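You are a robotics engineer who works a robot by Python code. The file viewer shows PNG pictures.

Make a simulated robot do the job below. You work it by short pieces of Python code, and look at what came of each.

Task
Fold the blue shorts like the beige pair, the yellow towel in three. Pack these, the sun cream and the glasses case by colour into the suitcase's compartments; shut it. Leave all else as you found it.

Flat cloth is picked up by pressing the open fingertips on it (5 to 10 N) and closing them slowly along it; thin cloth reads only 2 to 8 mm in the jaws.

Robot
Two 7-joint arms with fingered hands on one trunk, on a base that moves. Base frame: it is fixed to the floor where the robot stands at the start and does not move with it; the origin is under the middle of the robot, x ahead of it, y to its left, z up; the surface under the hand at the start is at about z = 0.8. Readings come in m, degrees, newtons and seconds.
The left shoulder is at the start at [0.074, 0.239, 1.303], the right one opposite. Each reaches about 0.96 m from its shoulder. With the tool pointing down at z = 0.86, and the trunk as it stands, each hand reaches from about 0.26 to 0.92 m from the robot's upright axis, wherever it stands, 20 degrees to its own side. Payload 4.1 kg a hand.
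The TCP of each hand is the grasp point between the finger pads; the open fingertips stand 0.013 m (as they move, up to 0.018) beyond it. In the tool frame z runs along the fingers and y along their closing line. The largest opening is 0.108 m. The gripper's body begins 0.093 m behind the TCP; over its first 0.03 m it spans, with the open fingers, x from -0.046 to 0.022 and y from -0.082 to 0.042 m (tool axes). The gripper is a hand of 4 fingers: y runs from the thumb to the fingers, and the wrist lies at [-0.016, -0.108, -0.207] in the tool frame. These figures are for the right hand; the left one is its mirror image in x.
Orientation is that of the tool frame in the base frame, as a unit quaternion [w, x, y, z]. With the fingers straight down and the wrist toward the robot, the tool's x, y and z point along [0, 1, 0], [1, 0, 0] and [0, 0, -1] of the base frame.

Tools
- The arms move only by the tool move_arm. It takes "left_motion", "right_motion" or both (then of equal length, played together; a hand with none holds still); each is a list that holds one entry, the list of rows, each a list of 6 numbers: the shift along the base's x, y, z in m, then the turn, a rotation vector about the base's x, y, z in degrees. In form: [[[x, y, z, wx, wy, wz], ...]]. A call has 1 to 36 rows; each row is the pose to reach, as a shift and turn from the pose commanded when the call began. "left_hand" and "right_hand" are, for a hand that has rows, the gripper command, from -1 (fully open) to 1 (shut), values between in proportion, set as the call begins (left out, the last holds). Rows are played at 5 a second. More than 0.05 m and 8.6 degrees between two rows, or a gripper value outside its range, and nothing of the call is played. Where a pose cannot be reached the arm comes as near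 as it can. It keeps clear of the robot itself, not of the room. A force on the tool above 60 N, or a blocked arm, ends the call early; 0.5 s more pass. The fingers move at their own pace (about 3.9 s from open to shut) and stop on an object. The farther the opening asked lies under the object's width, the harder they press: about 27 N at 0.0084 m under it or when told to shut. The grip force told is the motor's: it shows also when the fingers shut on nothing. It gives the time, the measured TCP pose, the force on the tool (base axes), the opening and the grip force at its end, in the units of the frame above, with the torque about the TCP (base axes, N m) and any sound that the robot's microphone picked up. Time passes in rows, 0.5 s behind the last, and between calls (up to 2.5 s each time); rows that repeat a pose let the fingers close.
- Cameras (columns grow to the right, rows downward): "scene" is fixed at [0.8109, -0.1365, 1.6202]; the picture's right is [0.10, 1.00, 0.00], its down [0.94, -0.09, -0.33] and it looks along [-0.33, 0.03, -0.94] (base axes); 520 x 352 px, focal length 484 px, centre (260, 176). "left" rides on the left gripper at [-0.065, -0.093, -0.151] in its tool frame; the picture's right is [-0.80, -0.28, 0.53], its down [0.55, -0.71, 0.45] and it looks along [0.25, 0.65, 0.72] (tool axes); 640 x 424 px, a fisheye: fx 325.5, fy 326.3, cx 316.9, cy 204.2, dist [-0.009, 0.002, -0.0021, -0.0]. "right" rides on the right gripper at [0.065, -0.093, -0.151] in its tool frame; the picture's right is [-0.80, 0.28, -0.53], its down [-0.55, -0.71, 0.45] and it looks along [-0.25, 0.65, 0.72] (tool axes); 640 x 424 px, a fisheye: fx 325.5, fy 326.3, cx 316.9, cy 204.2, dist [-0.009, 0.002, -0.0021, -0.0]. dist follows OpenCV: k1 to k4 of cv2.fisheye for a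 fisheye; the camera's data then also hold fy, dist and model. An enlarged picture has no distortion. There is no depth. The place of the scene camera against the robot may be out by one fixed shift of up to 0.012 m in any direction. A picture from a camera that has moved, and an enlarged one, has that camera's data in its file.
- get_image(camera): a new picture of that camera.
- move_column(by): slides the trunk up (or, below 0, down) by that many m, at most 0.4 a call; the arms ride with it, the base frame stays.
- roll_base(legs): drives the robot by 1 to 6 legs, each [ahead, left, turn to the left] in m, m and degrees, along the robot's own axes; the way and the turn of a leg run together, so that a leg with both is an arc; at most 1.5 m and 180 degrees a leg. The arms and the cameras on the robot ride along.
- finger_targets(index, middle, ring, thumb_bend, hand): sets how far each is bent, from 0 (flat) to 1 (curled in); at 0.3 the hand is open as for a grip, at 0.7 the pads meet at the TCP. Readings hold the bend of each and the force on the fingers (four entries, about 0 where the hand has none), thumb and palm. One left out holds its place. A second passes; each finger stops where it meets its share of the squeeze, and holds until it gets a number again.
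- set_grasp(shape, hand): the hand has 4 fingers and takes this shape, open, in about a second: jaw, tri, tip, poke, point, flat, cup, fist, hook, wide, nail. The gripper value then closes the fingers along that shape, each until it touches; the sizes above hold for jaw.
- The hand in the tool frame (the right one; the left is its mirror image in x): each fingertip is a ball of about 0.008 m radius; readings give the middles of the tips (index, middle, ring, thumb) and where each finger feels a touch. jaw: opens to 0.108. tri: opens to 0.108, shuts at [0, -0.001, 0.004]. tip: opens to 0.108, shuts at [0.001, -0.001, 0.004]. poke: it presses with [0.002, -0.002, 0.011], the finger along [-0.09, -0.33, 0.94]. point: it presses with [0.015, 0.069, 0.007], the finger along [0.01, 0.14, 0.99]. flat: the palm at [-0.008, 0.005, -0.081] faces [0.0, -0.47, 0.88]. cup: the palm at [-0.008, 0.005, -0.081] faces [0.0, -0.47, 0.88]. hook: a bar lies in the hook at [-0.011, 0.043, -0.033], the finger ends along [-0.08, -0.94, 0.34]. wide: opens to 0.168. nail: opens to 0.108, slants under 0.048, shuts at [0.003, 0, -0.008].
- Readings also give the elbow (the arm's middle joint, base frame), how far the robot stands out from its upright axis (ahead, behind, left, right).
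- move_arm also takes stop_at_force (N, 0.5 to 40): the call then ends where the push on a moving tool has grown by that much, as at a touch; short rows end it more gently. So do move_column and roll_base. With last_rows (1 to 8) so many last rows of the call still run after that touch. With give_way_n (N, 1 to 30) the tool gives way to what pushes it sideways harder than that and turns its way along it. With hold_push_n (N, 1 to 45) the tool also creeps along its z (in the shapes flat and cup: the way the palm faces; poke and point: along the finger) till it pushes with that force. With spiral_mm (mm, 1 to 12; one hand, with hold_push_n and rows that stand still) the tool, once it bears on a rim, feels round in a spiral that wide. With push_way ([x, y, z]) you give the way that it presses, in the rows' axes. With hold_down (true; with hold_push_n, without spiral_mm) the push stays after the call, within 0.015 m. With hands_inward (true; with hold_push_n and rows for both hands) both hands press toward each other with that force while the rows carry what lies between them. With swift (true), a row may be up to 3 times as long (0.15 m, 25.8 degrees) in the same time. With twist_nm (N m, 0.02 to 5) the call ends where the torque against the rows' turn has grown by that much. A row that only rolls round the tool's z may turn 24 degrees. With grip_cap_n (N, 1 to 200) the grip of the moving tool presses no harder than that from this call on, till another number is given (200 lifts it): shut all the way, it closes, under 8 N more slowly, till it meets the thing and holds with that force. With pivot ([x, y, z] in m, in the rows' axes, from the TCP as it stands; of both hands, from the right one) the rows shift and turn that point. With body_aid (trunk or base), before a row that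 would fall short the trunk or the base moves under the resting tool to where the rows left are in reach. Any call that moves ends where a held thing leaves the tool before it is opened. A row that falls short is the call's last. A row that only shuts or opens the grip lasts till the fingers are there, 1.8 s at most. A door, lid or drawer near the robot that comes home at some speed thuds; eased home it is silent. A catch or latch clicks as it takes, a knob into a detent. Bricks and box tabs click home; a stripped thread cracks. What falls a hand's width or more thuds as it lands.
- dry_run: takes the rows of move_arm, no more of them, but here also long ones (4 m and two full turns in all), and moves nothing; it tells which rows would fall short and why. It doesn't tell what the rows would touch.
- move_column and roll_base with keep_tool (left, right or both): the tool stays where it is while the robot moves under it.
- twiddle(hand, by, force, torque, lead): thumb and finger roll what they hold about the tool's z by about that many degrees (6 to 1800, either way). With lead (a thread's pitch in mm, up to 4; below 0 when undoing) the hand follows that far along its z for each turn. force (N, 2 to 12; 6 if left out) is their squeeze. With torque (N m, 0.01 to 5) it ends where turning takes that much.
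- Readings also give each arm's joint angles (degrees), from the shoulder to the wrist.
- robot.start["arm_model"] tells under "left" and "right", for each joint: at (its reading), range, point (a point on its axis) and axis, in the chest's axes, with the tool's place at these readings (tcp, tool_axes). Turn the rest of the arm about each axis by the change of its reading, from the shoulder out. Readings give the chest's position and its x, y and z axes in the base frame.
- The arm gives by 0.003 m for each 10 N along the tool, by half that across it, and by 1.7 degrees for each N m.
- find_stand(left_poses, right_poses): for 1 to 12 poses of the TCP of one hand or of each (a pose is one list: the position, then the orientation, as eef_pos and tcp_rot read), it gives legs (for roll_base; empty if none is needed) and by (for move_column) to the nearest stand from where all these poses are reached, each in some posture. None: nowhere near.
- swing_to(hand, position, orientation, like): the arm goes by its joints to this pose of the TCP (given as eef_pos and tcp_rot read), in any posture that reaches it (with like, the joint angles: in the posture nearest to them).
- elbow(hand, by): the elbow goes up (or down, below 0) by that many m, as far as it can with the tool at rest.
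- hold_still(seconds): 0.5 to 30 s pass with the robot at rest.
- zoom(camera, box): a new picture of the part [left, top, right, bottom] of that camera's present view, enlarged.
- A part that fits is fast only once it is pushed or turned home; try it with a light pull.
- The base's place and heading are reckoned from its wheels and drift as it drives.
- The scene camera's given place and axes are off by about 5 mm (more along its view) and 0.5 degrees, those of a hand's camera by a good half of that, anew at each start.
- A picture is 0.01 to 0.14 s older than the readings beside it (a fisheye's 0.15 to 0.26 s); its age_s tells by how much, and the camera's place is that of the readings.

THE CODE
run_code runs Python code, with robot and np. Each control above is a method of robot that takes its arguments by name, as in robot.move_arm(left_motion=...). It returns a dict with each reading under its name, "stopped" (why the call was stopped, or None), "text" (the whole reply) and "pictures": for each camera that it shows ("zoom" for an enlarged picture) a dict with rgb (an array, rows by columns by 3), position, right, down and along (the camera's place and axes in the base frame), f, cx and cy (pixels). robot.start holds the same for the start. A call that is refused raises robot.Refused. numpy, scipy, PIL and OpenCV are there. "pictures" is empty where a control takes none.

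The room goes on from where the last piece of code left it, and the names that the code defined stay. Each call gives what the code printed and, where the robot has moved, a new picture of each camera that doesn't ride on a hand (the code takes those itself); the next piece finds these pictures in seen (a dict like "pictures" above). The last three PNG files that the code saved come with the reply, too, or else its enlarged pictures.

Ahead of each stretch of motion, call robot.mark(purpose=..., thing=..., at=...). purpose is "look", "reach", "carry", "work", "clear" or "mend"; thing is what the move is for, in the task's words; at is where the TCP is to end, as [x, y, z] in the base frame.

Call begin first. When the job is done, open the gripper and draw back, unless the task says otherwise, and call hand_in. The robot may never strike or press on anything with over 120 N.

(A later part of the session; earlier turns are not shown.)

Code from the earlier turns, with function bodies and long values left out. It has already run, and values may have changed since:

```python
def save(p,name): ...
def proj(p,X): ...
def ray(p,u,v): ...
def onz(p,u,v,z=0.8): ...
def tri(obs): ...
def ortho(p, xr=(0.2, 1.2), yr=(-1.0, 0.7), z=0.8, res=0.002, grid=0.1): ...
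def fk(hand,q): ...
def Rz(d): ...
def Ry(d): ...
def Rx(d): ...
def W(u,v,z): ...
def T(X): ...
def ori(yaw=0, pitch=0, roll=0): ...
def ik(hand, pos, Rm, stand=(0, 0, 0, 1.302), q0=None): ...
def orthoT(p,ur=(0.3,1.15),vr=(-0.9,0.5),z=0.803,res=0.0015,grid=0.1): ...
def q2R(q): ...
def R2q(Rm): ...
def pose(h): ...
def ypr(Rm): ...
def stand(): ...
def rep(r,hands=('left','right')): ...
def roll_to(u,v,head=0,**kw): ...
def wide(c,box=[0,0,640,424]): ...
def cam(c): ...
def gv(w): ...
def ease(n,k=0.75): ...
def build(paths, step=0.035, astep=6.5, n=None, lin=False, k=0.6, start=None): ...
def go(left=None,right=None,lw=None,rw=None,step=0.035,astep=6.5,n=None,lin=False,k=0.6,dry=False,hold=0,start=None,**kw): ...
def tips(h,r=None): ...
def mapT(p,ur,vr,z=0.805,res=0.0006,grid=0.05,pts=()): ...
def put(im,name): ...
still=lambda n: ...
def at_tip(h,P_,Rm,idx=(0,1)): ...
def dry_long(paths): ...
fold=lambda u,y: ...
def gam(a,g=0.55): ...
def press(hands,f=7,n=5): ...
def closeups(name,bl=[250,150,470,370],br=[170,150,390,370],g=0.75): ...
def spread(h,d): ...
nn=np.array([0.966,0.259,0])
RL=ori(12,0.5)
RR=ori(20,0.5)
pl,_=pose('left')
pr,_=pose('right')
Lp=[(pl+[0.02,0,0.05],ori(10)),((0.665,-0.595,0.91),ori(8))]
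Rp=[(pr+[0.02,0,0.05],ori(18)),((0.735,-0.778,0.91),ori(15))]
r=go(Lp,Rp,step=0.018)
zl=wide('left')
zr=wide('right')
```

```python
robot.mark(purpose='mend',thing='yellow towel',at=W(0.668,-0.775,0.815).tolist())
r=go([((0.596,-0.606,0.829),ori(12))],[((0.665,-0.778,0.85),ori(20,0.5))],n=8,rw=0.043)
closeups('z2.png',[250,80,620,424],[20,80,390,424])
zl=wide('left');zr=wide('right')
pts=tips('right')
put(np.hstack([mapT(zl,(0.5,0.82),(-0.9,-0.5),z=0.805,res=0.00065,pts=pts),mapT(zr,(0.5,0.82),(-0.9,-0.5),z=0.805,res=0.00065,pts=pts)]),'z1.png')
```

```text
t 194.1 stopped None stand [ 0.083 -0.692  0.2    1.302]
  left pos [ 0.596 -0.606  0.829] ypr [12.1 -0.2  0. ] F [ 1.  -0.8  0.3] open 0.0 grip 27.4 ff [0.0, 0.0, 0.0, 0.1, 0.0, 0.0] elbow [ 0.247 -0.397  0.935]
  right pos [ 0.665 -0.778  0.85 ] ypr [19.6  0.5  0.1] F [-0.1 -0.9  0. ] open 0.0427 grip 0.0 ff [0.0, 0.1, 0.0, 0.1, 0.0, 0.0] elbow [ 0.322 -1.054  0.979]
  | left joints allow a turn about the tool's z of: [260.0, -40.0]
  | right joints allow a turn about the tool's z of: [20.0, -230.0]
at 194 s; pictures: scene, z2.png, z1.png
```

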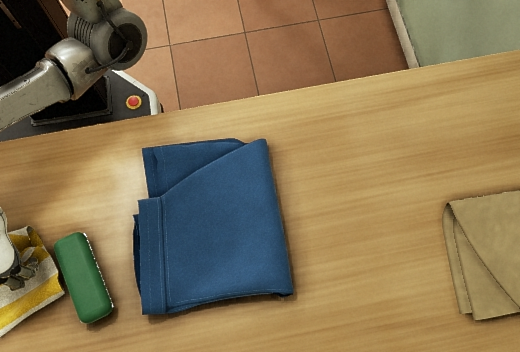

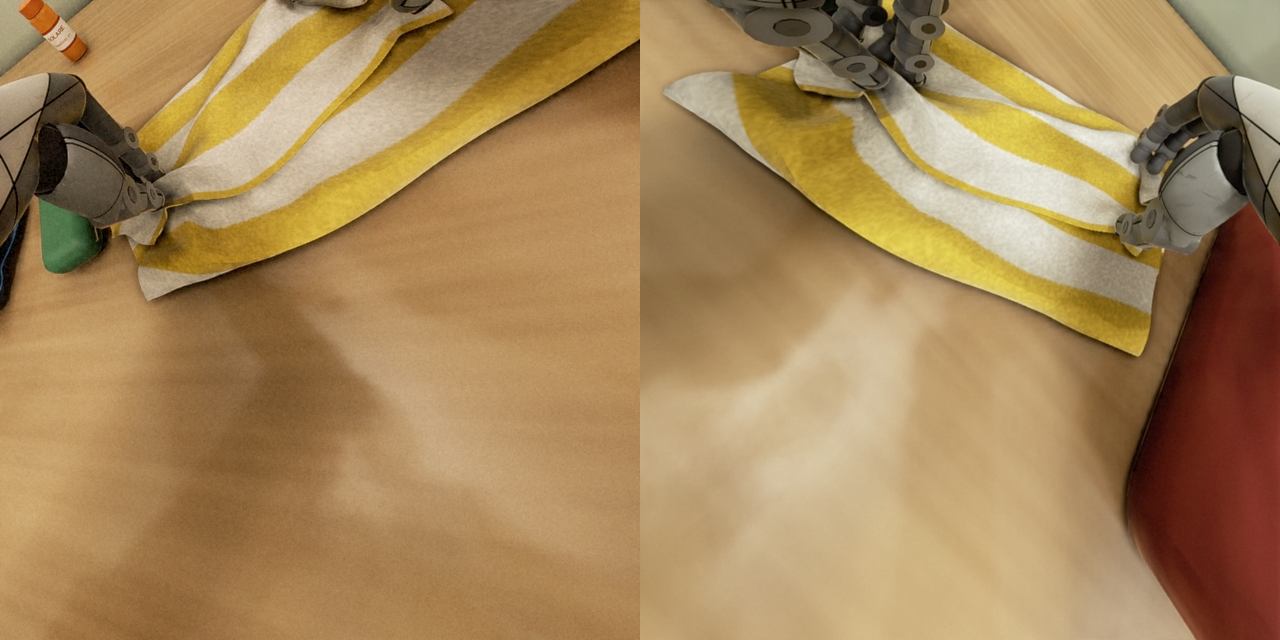

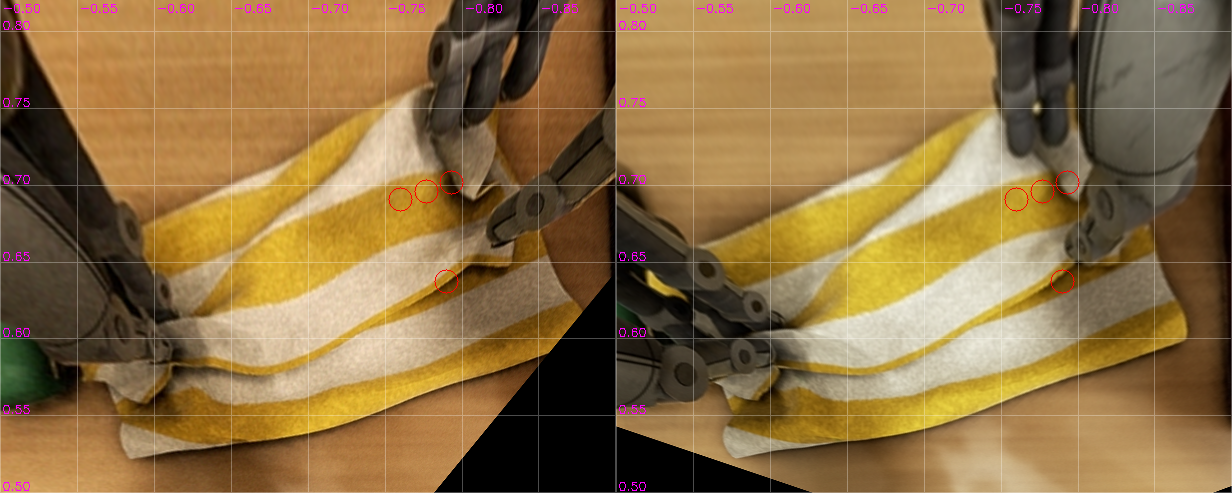

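```python
RR=ori(22,1.0)
r=go(None,[((0.673,-0.767,0.83),RR),((0.673,-0.767,0.821),RR)],step=0.012)
r=press(['right'],7,n=6)
print(tips('right'))
z1=robot.zoom(camera='right',box=[140,140,390,390])['pictures']['zoom']
r=rep(robot.move_arm(right_motion=still(8),right_hand=1,hold_push_n=7),['right'])
z2=robot.zoom(camera='right',box=[140,140,390,390])['pictures']['zoom']
put(gam(np.hstack([z1['rgb'],z2['rgb']]),0.8),'z1.png')
z1=robot.zoom(camera='left',box=[380,20,580,220])['pictures']['zoom']; save(z1,'z2.png')
```

```text
t 195.5 stopped None stand [ 0.083 -0.692  0.2    1.302]
  right pos [ 0.673 -0.767  0.821] ypr [22.   1.  -0.2] F [ 0.4 -0.3  1.6] open 0.0427 grip 0.0 ff [0.0, 0.1, 0.0, 0.1, 0.0, 0.0] elbow [ 0.322 -1.046  0.976]
  | right joints allow a turn about the tool's z of: [20.0, -220.0]
t 197.2 stopped None stand [ 0.083 -0.692  0.2    1.302]
  right pos [ 0.673 -0.767  0.815] ypr [22.   1.  -0.2] F [ 0.8 -0.5  5. ] open 0.0428 grip 0.0 ff [0.0, 0.0, 0.0, 0.0, 0.0, 0.0] elbow [ 0.321 -1.045  0.975]
  | right joints allow a turn about the tool's z of: [20.0, -220.0]
[[ 0.697 -0.748  0.812]
 [ 0.704 -0.765  0.812]
 [ 0.71  -0.781  0.816]
 [ 0.647 -0.781  0.812]]
t 201.5 stopped None stand [ 0.083 -0.692  0.2    1.302]
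  right pos [ 0.674 -0.767  0.816] ypr [22.   1.1 -0.3] F [-0.2 -1.5  7.2] open 0.0 grip 26.5 ff [0.1, 0.0, 0.0, 0.0, 0.1, 0.1] elbow [ 0.321 -1.044  0.975]
  | right joints allow a turn about the tool's z of: [20.0, -220.0]
at 201 s; pictures: scene, z1.png, z2.png
```

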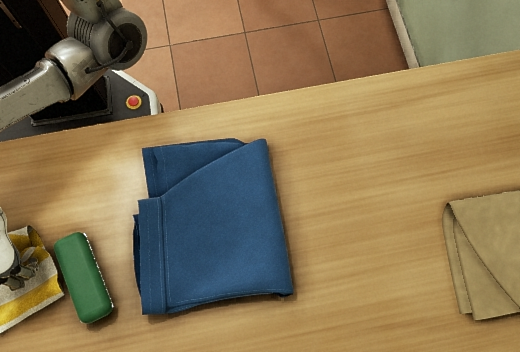

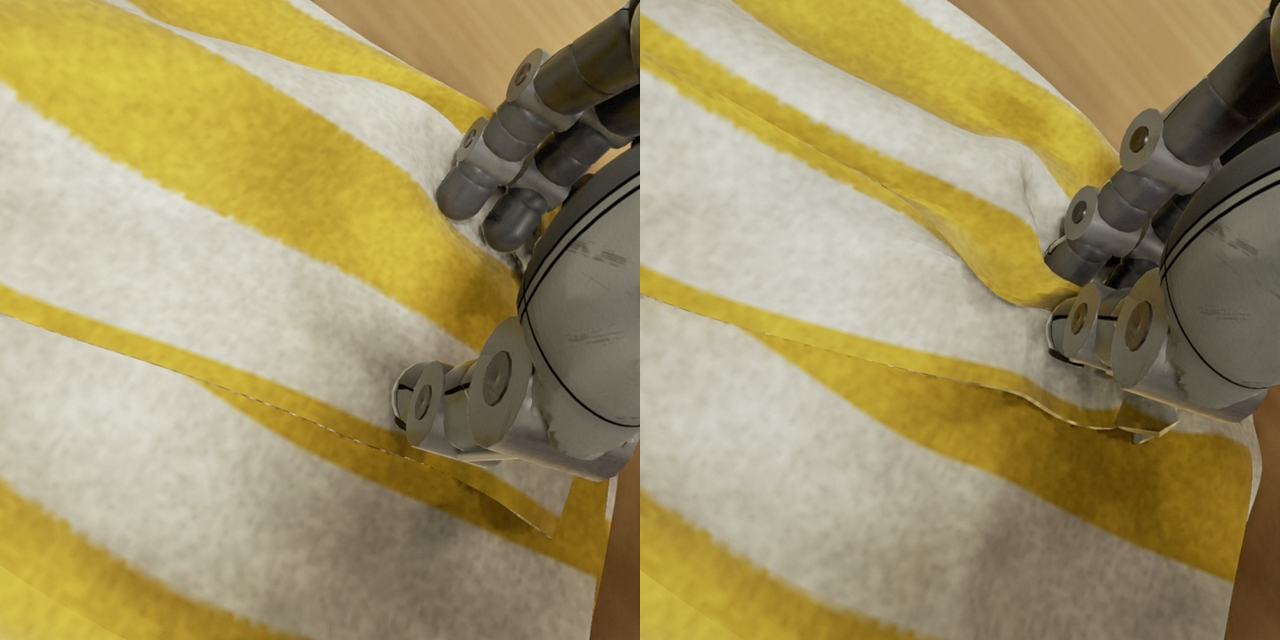

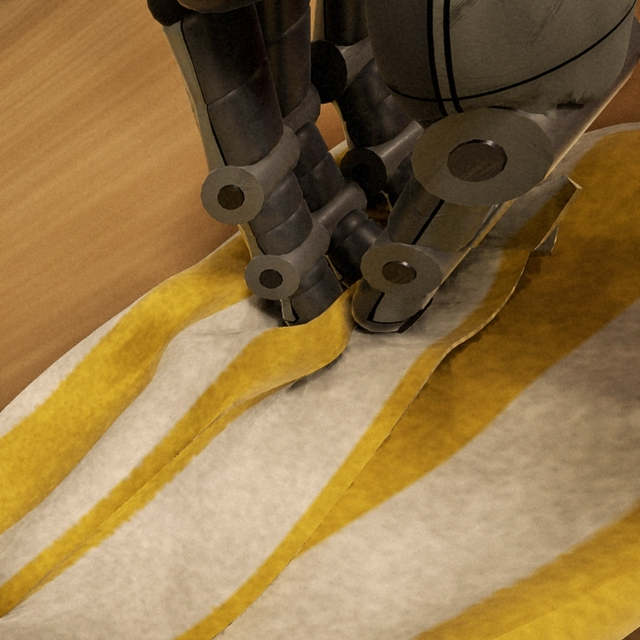

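```python
n2=np.array([0.94,0.34,0])
pl,Rl=pose('left');pr,Rr=pose('right')
r=go([(pl+[0,0,0.008],ori(12)),(pl-0.006*nn+[0,0,0.004],ori(12))],[(pr+[0,0,0.024]-0.004*n2,ori(21)),(pr-0.032*n2+[0,-0.004,0.02],ori(18))],step=0.009)
closeups('z2.png',[250,40,620,400],[20,60,390,424])
zl=wide('left');zr=wide('right')
pts=np.vstack([tips('left'),tips('right')])
put(np.hstack([mapT(zl,(0.5,0.82),(-0.9,-0.5),z=0.805,res=0.00065,pts=pts),mapT(zr,(0.5,0.82),(-0.9,-0.5),z=0.805,res=0.00065,pts=pts)]),'z1.png')
```

```text
t 203.4 stopped None stand [ 0.083 -0.692  0.2    1.302]
  left pos [ 0.591 -0.608  0.833] ypr [12.  -0.2  0. ] F [ 0.1 -0.3  0. ] open 0.0 grip 26.9 ff [0.0, 0.0, 0.0, 0.1, 0.1, 0.0] elbow [ 0.245 -0.399  0.934]
  right pos [ 0.643 -0.782  0.834] ypr [18.3  0.1  0.2] F [0.2 1.  0.2] open 0.0 grip 27.0 ff [0.0, 0.1, 0.1, 0.0, 0.0, 0.1] elbow [ 0.299 -1.055  0.969]
  | left joints allow a turn about the tool's z of: [330.0, -30.0]
  | right joints allow a turn about the tool's z of: [20.0, -240.0]
at 203 s; pictures: scene, z2.png, z1.png
```

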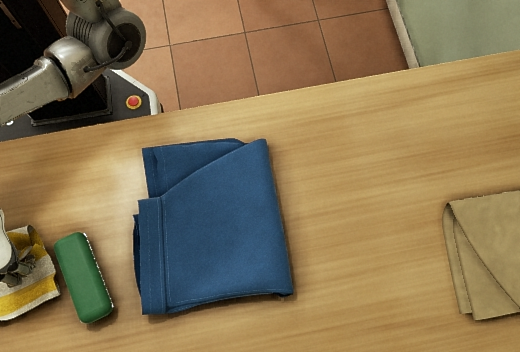

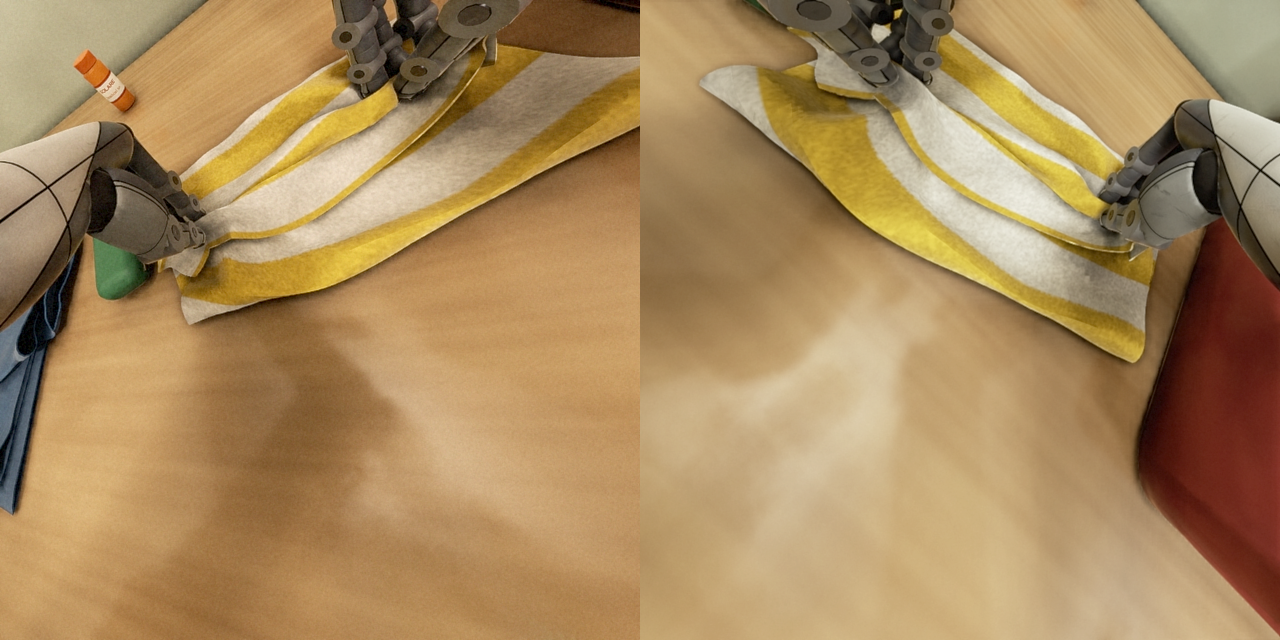

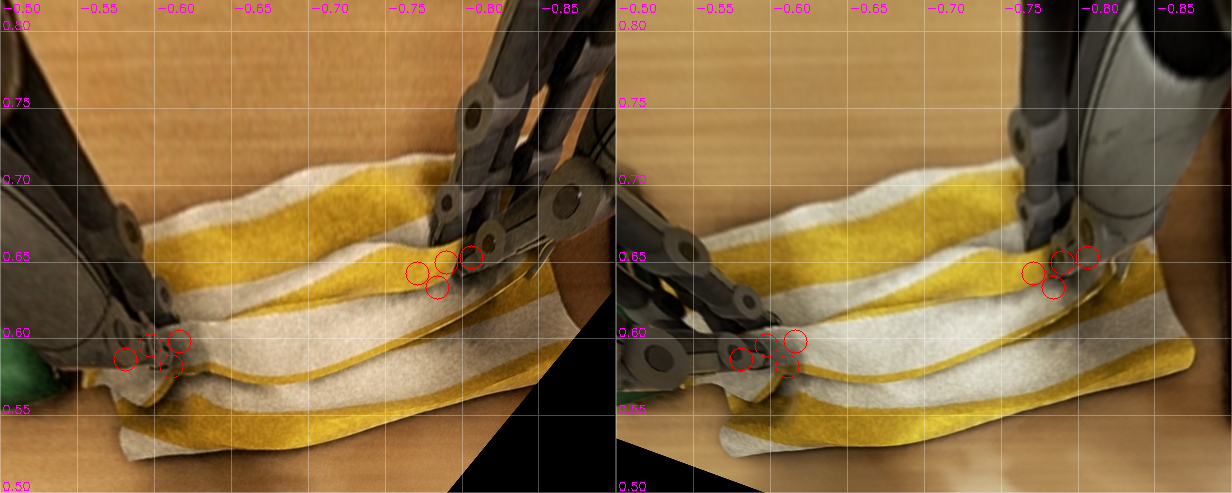

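```python
pl,Rl=pose('left');pr,Rr=pose('right')
r=go([(np.r_[pl[:2],0.8195],Rl)],[(np.r_[pr[:2],0.8185],Rr)],n=3)
robot.mark(purpose='clear',thing='yellow towel',at=W(0.60,-0.80,0.885).tolist())
pl,Rl=pose('left');pr,Rr=pose('right')
m=build({'left':[(pl-0.016*nn,Rl)],'right':[(pr-0.02*nn,Rr)]},n=8,k=0)
for k_ in m: m[k_][0]=[[0]*6]+m[k_][0]
r=rep(robot.move_arm(**m,left_hand=gv(0.045),right_hand=gv(0.045)))
pl,Rl=pose('left');pr,Rr=pose('right')
r=go([(pl+[0,0,0.025],Rl),((0.575,-0.585,0.885),ori(5))],[(pr+[0,0,0.025],Rr),((0.615,-0.80,0.885),ori(12))],step=0.018)
closeups('z2.png',[250,40,620,400],[20,60,390,424])
zl=wide('left');zr=wide('right')
put(np.hstack([mapT(zl,(0.48,0.8),(-0.9,-0.5),z=0.805,res=0.00065),mapT(zr,(0.48,0.8),(-0.9,-0.5),z=0.805,res=0.00065)]),'z1.png')
z3=robot.zoom(camera='scene',box=[0,190,130,352])['pictures']['zoom']; save(z3,'z3.png')
```

```text
t 204.5 stopped None stand [ 0.083 -0.692  0.2    1.302]
  left pos [ 0.59  -0.607  0.82 ] ypr [12.1 -0.1 -0.1] F [ 1.  -0.2  0.2] open 0.0 grip 27.4 ff [0.0, 0.0, 0.1, 0.1, 0.0, 0.0] elbow [ 0.24  -0.398  0.933]
  right pos [ 0.643 -0.782  0.819] ypr [18.3  0.1  0.2] F [0.3 0.9 1.8] open 0.0 grip 26.7 ff [0.0, 0.0, 0.1, 0.0, 0.0, 0.1] elbow [ 0.294 -1.053  0.966]
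  | left joints allow a turn about the tool's z of: [330.0, -30.0]
  | right joints allow a turn about the tool's z of: [20.0, -240.0]
t 207.6 stopped None stand [ 0.083 -0.692  0.2    1.302]
  left pos [ 0.575 -0.611  0.819] ypr [12.1 -0.1 -0.1] F [ 1.1 -0.2 -1.5] open 0.0436 grip 0.1 ff [0.0, 0.1, 0.0, 0.1, 0.1, 0.0] elbow [ 0.23  -0.396  0.931]
  right pos [ 0.624 -0.787  0.819] ypr [18.3  0.1  0.1] F [ 0.4 -0.   1.1] open 0.0459 grip 0.1 ff [0.0, 0.0, 0.0, 0.0, 0.0, 0.0] elbow [ 0.277 -1.061  0.962]
  | left joints allow a turn about the tool's z of: [330.0, -30.0]
  | right joints allow a turn about the tool's z of: [20.0, -250.0]
t 209.1 stopped None stand [ 0.083 -0.692  0.2    1.303]
  left pos [ 0.575 -0.586  0.886] ypr [ 4.9  0.1 -0.2] F [ 0.4 -0.4 -1.4] open 0.0437 grip 0.1 ff [0.0, 0.1, 0.1, 0.0, 0.0, 0.1] elbow [ 0.249 -0.368  0.941]
  right pos [ 0.616 -0.8    0.885] ypr [11.9 -0.   0.3] F [-0.5 -0.   0.8] open 0.0461 grip 0.1 ff [0.0, 0.0, 0.0, 0.0, 0.0, 0.0] elbow [ 0.289 -1.062  0.968]
  | left joints allow a turn about the tool's z of: [320.0, -40.0]
  | right joints allow a turn about the tool's z of: [40.0, -250.0]
at 209 s; pictures: scene, z2.png, z1.png, z3.png
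```

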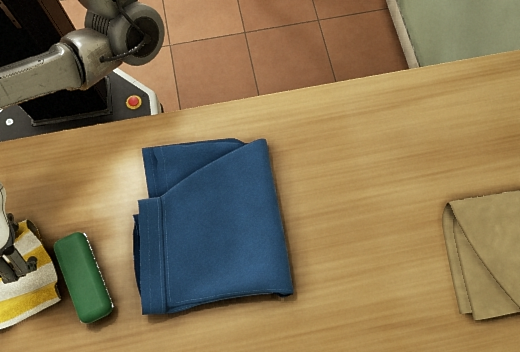

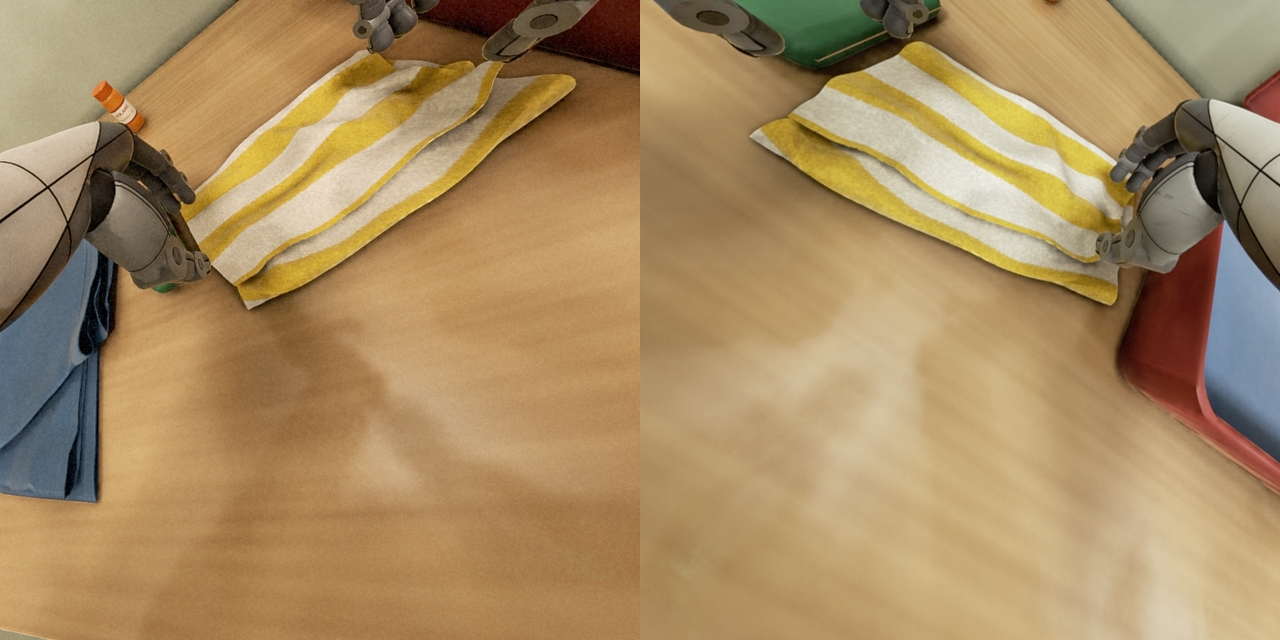

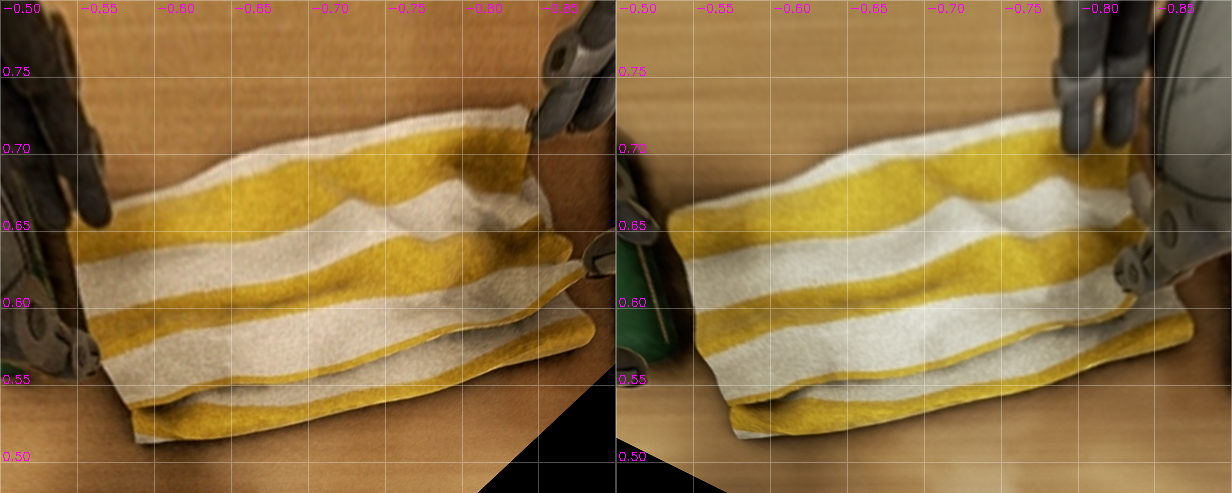

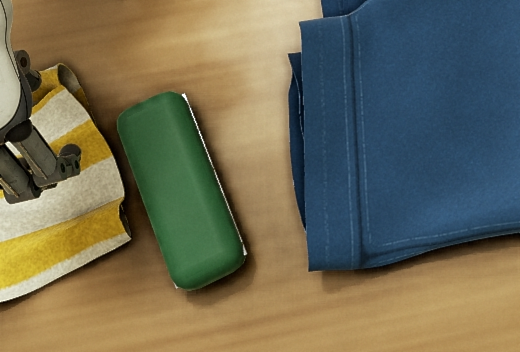

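```python
Lp=[((0.62,-0.60,0.97),ori(-35)),((0.74,-0.64,1.02),ori(-90))]
Rp=[((0.53,-0.78,0.92),ori(45)),((0.50,-0.70,0.92),ori(90))]
m=go(Lp,Rp,step=0.04,astep=7.5,dry=True)
robot.mark(purpose='reach',thing='blue shorts',at=W(0.475,-0.17,0.82).tolist())
r=go(Lp,Rp,step=0.04,astep=7.5,lw=0.07,rw=0.07)
zl=wide('left'); save(zl,'z1.png'); SUIT1=zl
cl=cam('left'); save(cl,'z2.png')
put(mapT(zl,(0.35,1.15),(-1.8,-0.75),z=0.90,res=0.001,grid=0.1),'z3.png')
```

```text
16 rows; every row is in reach
left fingertips at the last pose, as now bent (base frame): [[0.795, -0.593, 1.016], [0.813, -0.593, 1.015], [0.831, -0.59, 1.02], [0.8, -0.532, 1.017]]
right fingertips at the last pose, as now bent (base frame): [[0.554, -0.618, 0.915], [0.573, -0.616, 0.915], [0.591, -0.614, 0.919], [0.572, -0.678, 0.916]]
t 212.7 stopped None stand [ 0.083 -0.692  0.2    1.303]
  left pos [ 0.74  -0.64   1.019] ypr [-90.2   0.2   0.2] F [-0.2 -0.3 -0.9] open 0.0686 grip 0.0 ff [0.0, 0.0, 0.1, 0.0, 0.1, 0.0] elbow [ 0.484 -0.34   1.127]
  right pos [ 0.499 -0.7    0.92 ] ypr [90.  -0.2 -0.3] F [-0.3 -0.3  0.5] open 0.0689 grip 0.1 ff [0.0, 0.0, 0.0, 0.0, 0.0, 0.1] elbow [ 0.378 -1.113  1.047]
  | left joints allow a turn about the tool's z of: [140.0, -120.0]
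  | right joints allow a turn about the tool's z of: [110.0, -250.0]
at 213 s; pictures: scene, z1.png, z2.png, z3.png
```

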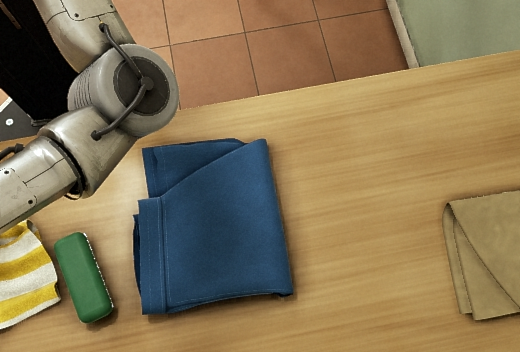

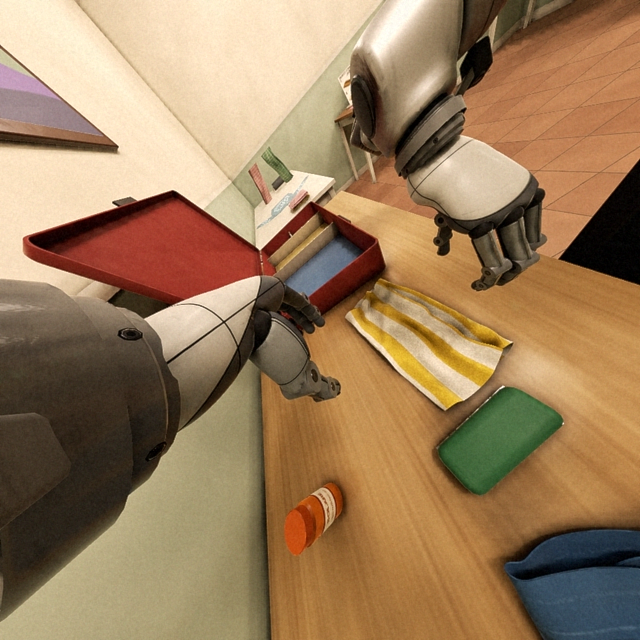

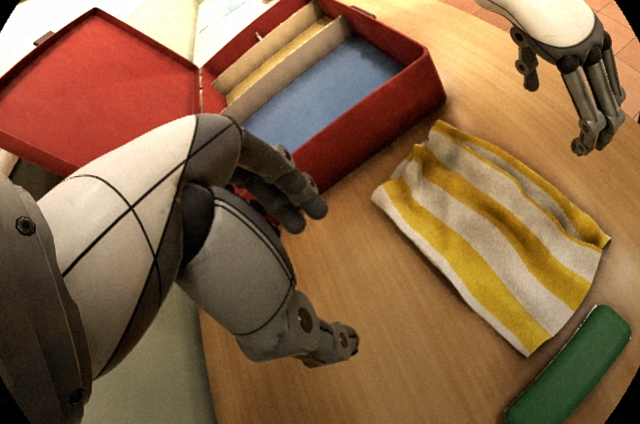

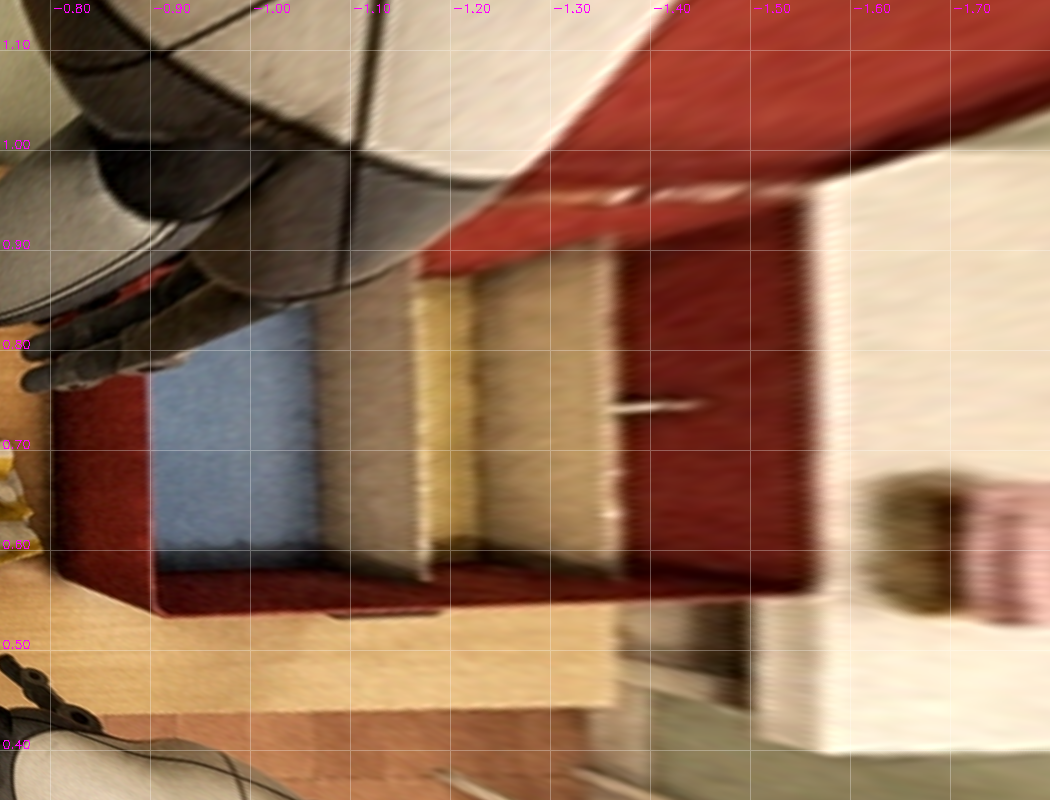

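```python
zs=robot.zoom(camera='left',box=[190,0,460,190])['pictures']['zoom']; save(zs,'z1.png'); SUIT2=zs
zs2=robot.zoom(camera='left',box=[0,0,220,190])['pictures']['zoom']; save(zs2,'z2.png'); SUIT3=zs2
zs3=robot.zoom(camera='left',box=[500,280,640,424])['pictures']['zoom']; save(zs3,'z3.png')
print(T(zs['position']))
```

```text
[ 0.674 -0.546  1.169]
at 213 s; pictures: z1.png, z2.png, z3.png
```

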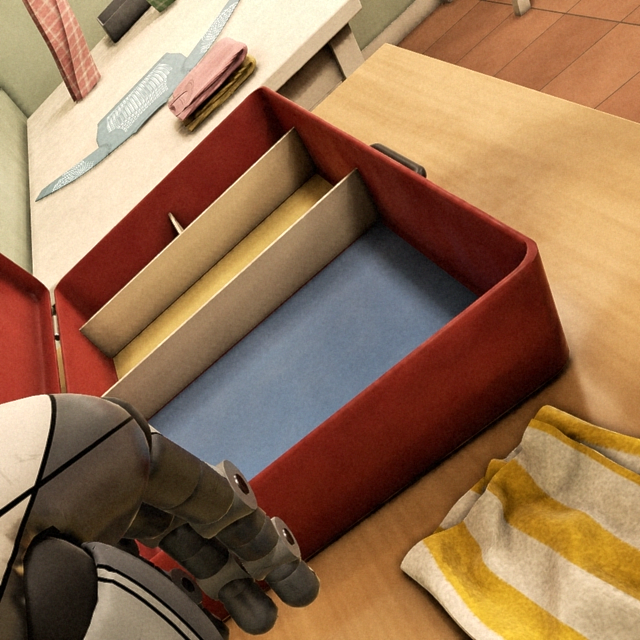

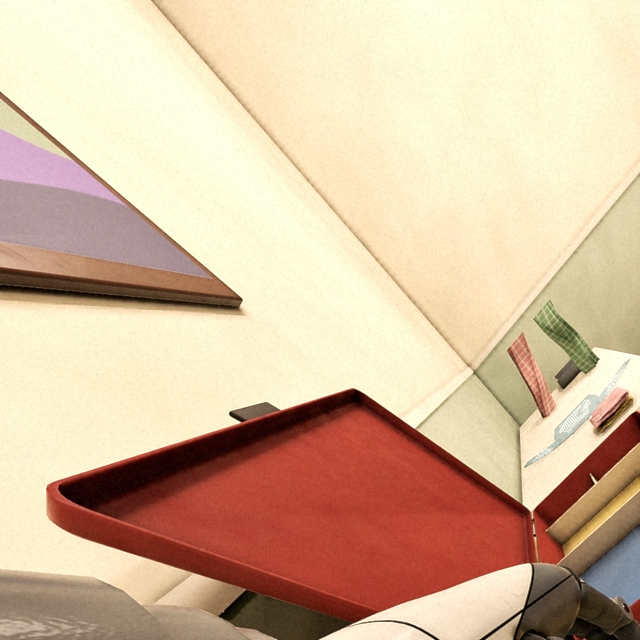

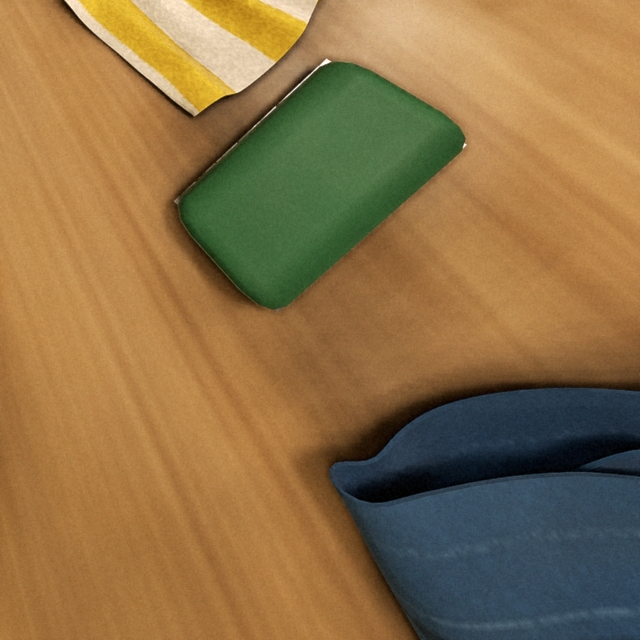

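```python
def onplane(p,u,v,axis,val):
    o=T(p['position']);d=T(ray(p,u,v)); return o+d*(val-o[axis])/d[axis]
print('left wall foot',[T(onz(zs,*uv,z=0.8)) for uv in [(565,372),(440,463),(320,552)]])
for z in [0.89,0.895,0.90]:
    print(z,'rim',[T(onz(zs,*uv,z=z)).round(3) for uv in [(534,240),(400,362),(255,480),(262,88),(55,291),(400,165)]])
print('floor',[T(onz(zs,*uv,z=0.806)).round(3) for uv in [(381,222),(150,420),(478,296),(318,175),(113,358)]])
for z in [0.87,0.88,0.89]:
    print(z,'div',[T(onz(zs,*uv,z=z)).round(3) for uv in [(357,169),(105,395),(293,128),(80,328),(170,214),(182,235)]])
print('table corner',T(onz(zs,386,44,z=0.8)))
for uv in [(52,487),(354,390),(232,412),(267,403)]:
    print('lid',[onplane(zs2,*uv,1,v).round(3) for v in ([-0.89] if uv[0]<100 else [-1.55] if uv[0]>300 else [-1.19,-1.25])])
```

```text
left wall foot [array([ 0.545, -0.898,  0.8  ]), array([ 0.656, -0.895,  0.8  ]), array([ 0.776, -0.891,  0.8  ])]
0.89 rim [array([ 0.526, -0.929,  0.89 ]), array([ 0.641, -0.912,  0.89 ]), array([ 0.774, -0.905,  0.89 ]), array([ 0.553, -1.584,  0.89 ]), array([ 0.962, -1.57 ,  0.89 ]), array([ 0.535, -1.139,  0.89 ])]
0.895 rim [array([ 0.529, -0.922,  0.895]), array([ 0.642, -0.905,  0.895]), array([ 0.772, -0.899,  0.895]), array([ 0.555, -1.566,  0.895]), array([ 0.956, -1.552,  0.895]), array([ 0.537, -1.129,  0.895])]
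0.9 rim [array([ 0.532, -0.915,  0.9  ]), array([ 0.643, -0.899,  0.9  ]), array([ 0.77 , -0.892,  0.9  ]), array([ 0.557, -1.547,  0.9  ]), array([ 0.951, -1.533,  0.9  ]), array([ 0.54 , -1.118,  0.9  ])]
floor [array([ 0.553, -1.243,  0.806]), array([ 0.903, -1.236,  0.806]), array([ 0.546, -1.029,  0.806]), array([ 0.561, -1.451,  0.806]), array([ 0.941, -1.45 ,  0.806])]
0.87 div [array([ 0.551, -1.238,  0.87 ]), array([ 0.915, -1.228,  0.87 ]), array([ 0.56, -1.45,  0.87]), array([ 0.94 , -1.443,  0.87 ]), array([ 0.752, -1.532,  0.87 ]), array([ 0.749, -1.439,  0.87 ])]
0.88 div [array([ 0.555, -1.215,  0.88 ]), array([ 0.907, -1.205,  0.88 ]), array([ 0.563, -1.42 ,  0.88 ]), array([ 0.931, -1.413,  0.88 ]), array([ 0.749, -1.499,  0.88 ]), array([ 0.746, -1.409,  0.88 ])]
0.89 div [array([ 0.559, -1.192,  0.89 ]), array([ 0.899, -1.182,  0.89 ]), array([ 0.567, -1.39 ,  0.89 ]), array([ 0.922, -1.383,  0.89 ]), array([ 0.746, -1.466,  0.89 ]), array([ 0.744, -1.379,  0.89 ])]
table corner [ 0.362 -1.655  0.8  ]
lid [array([ 1.   , -0.89 ,  1.295])]
lid [array([ 1.035, -1.55 ,  1.298])]
lid [array([ 1.04 , -1.19 ,  1.322]), array([ 1.074, -1.25 ,  1.336])]
lid [array([ 0.999, -1.19 ,  1.303]), array([ 1.03 , -1.25 ,  1.316])]
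at 213 s; pictures: none, as the robot has not moved
```

```python
robot.mark(purpose='reach',thing='blue shorts',at=W(0.475,-0.17,0.82).tolist())
r=roll_to(0.02,-0.17,0)
RL=ori(-90,4.5);RR=ori(90,-3)
Lp=[((0.685,-0.165,0.875),RL)];Rp=[((0.475,-0.16,0.875),RR)]
r=go(Lp,Rp,step=0.03)
zl=wide('left');zr=wide('right')
pts=np.vstack([tips('left'),tips('right')])
put(gam(np.hstack([mapT(zl,(0.38,0.78),(-0.42,-0.05),z=0.812,res=0.0006,pts=pts),mapT(zr,(0.38,0.78),(-0.42,-0.05),z=0.812,res=0.0006,pts=pts)]),0.7),'z1.png')
put(gam(np.hstack([zl['rgb'],zr['rgb']]),0.7),'z2.png')
hang=lambda u,Rm:[((u,v,z),Rm) for v,z in [(-0.165,0.82),(-0.2,0.92),(-0.27,1.05),(-0.3,1.17)]]
dry_long({'left':hang(0.685,ori(-90)),'right':hang(0.475,ori(90))})
```

```text
t 215.9 stopped None stand [ 0.02  -0.162  0.7    1.303]
  left pos [ 0.68  -0.099  1.019] ypr [-89.3   0.1   0.3] F [ 0.3  1.2 -1.3] open 0.0686 grip 0.1 ff [0.0, 0.0, 0.0, 0.0, 0.1, 0.0] elbow [0.42  0.199 1.127]
  right pos [ 0.44  -0.162  0.92 ] ypr [90.6 -0.2 -0.3] F [0.4 0.1 1.1] open 0.0689 grip 0.1 ff [0.1, 0.1, 0.1, 0.0, 0.1, 0.0] elbow [ 0.324 -0.575  1.047]
t 218.1 stopped None stand [ 0.02  -0.162  0.7    1.303]
  left pos [ 0.685 -0.163  0.876] ypr [-89.8   4.3   0.1] F [-0.2 -0.1 -0.8] open 0.0686 grip 0.1 ff [0.0, 0.1, 0.0, 0.0, 0.0, 0.0] elbow [0.401 0.137 1.074]
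  right pos [ 0.475 -0.159  0.875] ypr [90.1 -2.9  0.3] F [ 0.4 -0.9  1.3] open 0.0689 grip 0.1 ff [0.0, 0.0, 0.0, 0.0, 0.1, 0.0] elbow [ 0.333 -0.559  1.043]
  | left joints allow a turn about the tool's z of: [40.0, -80.0]
  | right joints allow a turn about the tool's z of: [120.0, -90.0]
every row is in reach
at 218 s; pictures: scene, z1.png, z2.png
```

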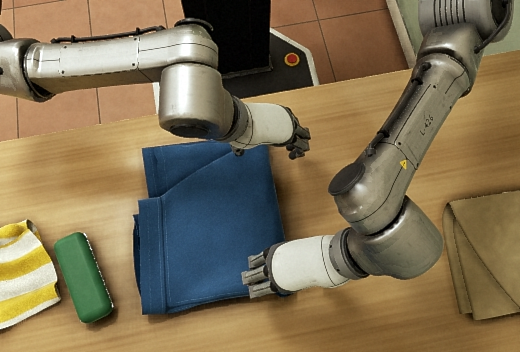

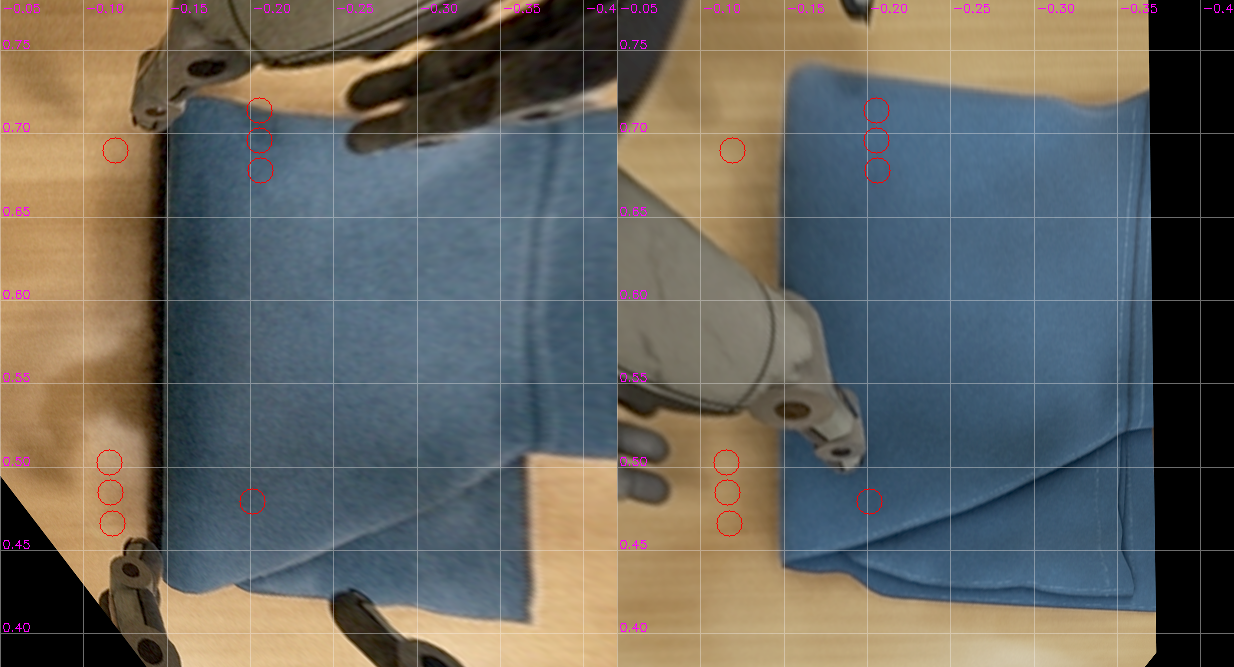

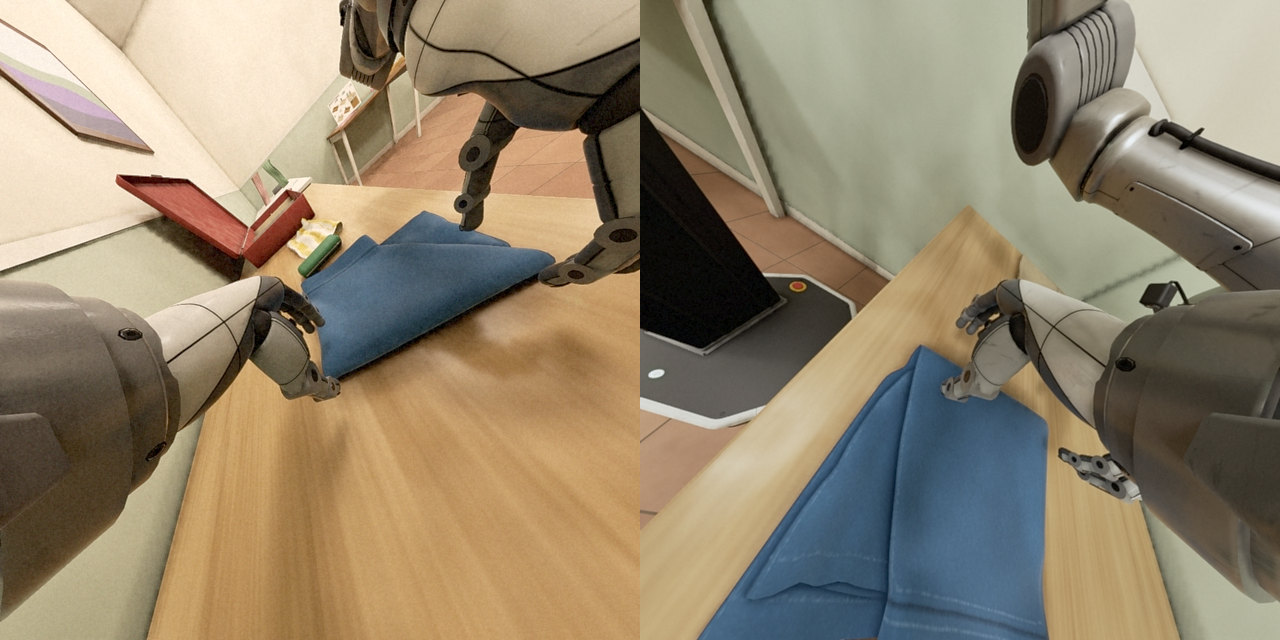

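```python
Lp=[((0.676,-0.174,0.845),RL),((0.676,-0.174,0.826),RL)];Rp=[((0.485,-0.174,0.845),RR),((0.485,-0.174,0.826),RR)]
r=go(Lp,Rp,step=0.014,lw=0.065,rw=0.065)
r=press(['left','right'],8,n=7)
print(tips('left'),tips('right'))
closeups('z1.png',[250,110,530,390],[110,110,390,390],0.65)
z1=robot.zoom(camera='left',box=[470,60,600,180])['pictures']['zoom']
z2=robot.zoom(camera='right',box=[330,330,520,424])['pictures']['zoom']
put(gam(np.hstack([z1['rgb'],z2['rgb']]),0.65),'z2.png')
```

```text
t 219.6 stopped None stand [ 0.02  -0.162  0.7    1.303]
  left pos [ 0.676 -0.174  0.826] ypr [-90.4   4.8  -0.2] F [ 0.1  0.3 -1.2] open 0.0644 grip 0.1 ff [0.0, 0.0, 0.1, 0.1, 0.1, 0.0] elbow [0.392 0.12  1.059]
  right pos [ 0.484 -0.174  0.826] ypr [89.7 -3.5 -0.2] F [-0.9 -1.3  1.1] open 0.0646 grip 0.0 ff [0.0, 0.0, 0.0, 0.0, 0.0, 0.1] elbow [ 0.318 -0.563  1.033]
  | left joints allow a turn about the tool's z of: [40.0, -80.0]
  | right joints allow a turn about the tool's z of: [120.0, -90.0]
t 221.1 stopped None stand [ 0.02  -0.162  0.7    1.303]
  left pos [ 0.676 -0.175  0.817] ypr [-90.3   5.   -0.1] F [-0.8  1.   8.2] open 0.0641 grip 0.1 ff [0.0, 0.0, 0.1, 0.1, 2.5, 0.1] elbow [0.391 0.115 1.058]
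  right pos [ 0.485 -0.174  0.816] ypr [89.7 -3.6 -0.2] F [-1.  -0.2  5.8] open 0.0648 grip 0.1 ff [0.0, 0.0, 0.0, 0.0, 0.0, 0.0] elbow [ 0.316 -0.56   1.031]
  | left joints allow a turn about the tool's z of: [30.0, -80.0]
  | right joints allow a turn about the tool's z of: [120.0, -90.0]
[[ 0.667 -0.215  0.816]
 [ 0.685 -0.215  0.816]
 [ 0.704 -0.215  0.82 ]
 [ 0.68  -0.135  0.809]] [[ 0.476 -0.134  0.809]
 [ 0.495 -0.134  0.81 ]
 [ 0.513 -0.134  0.813]
 [ 0.489 -0.214  0.815]]
at 221 s; pictures: scene, z1.png, z2.png
```

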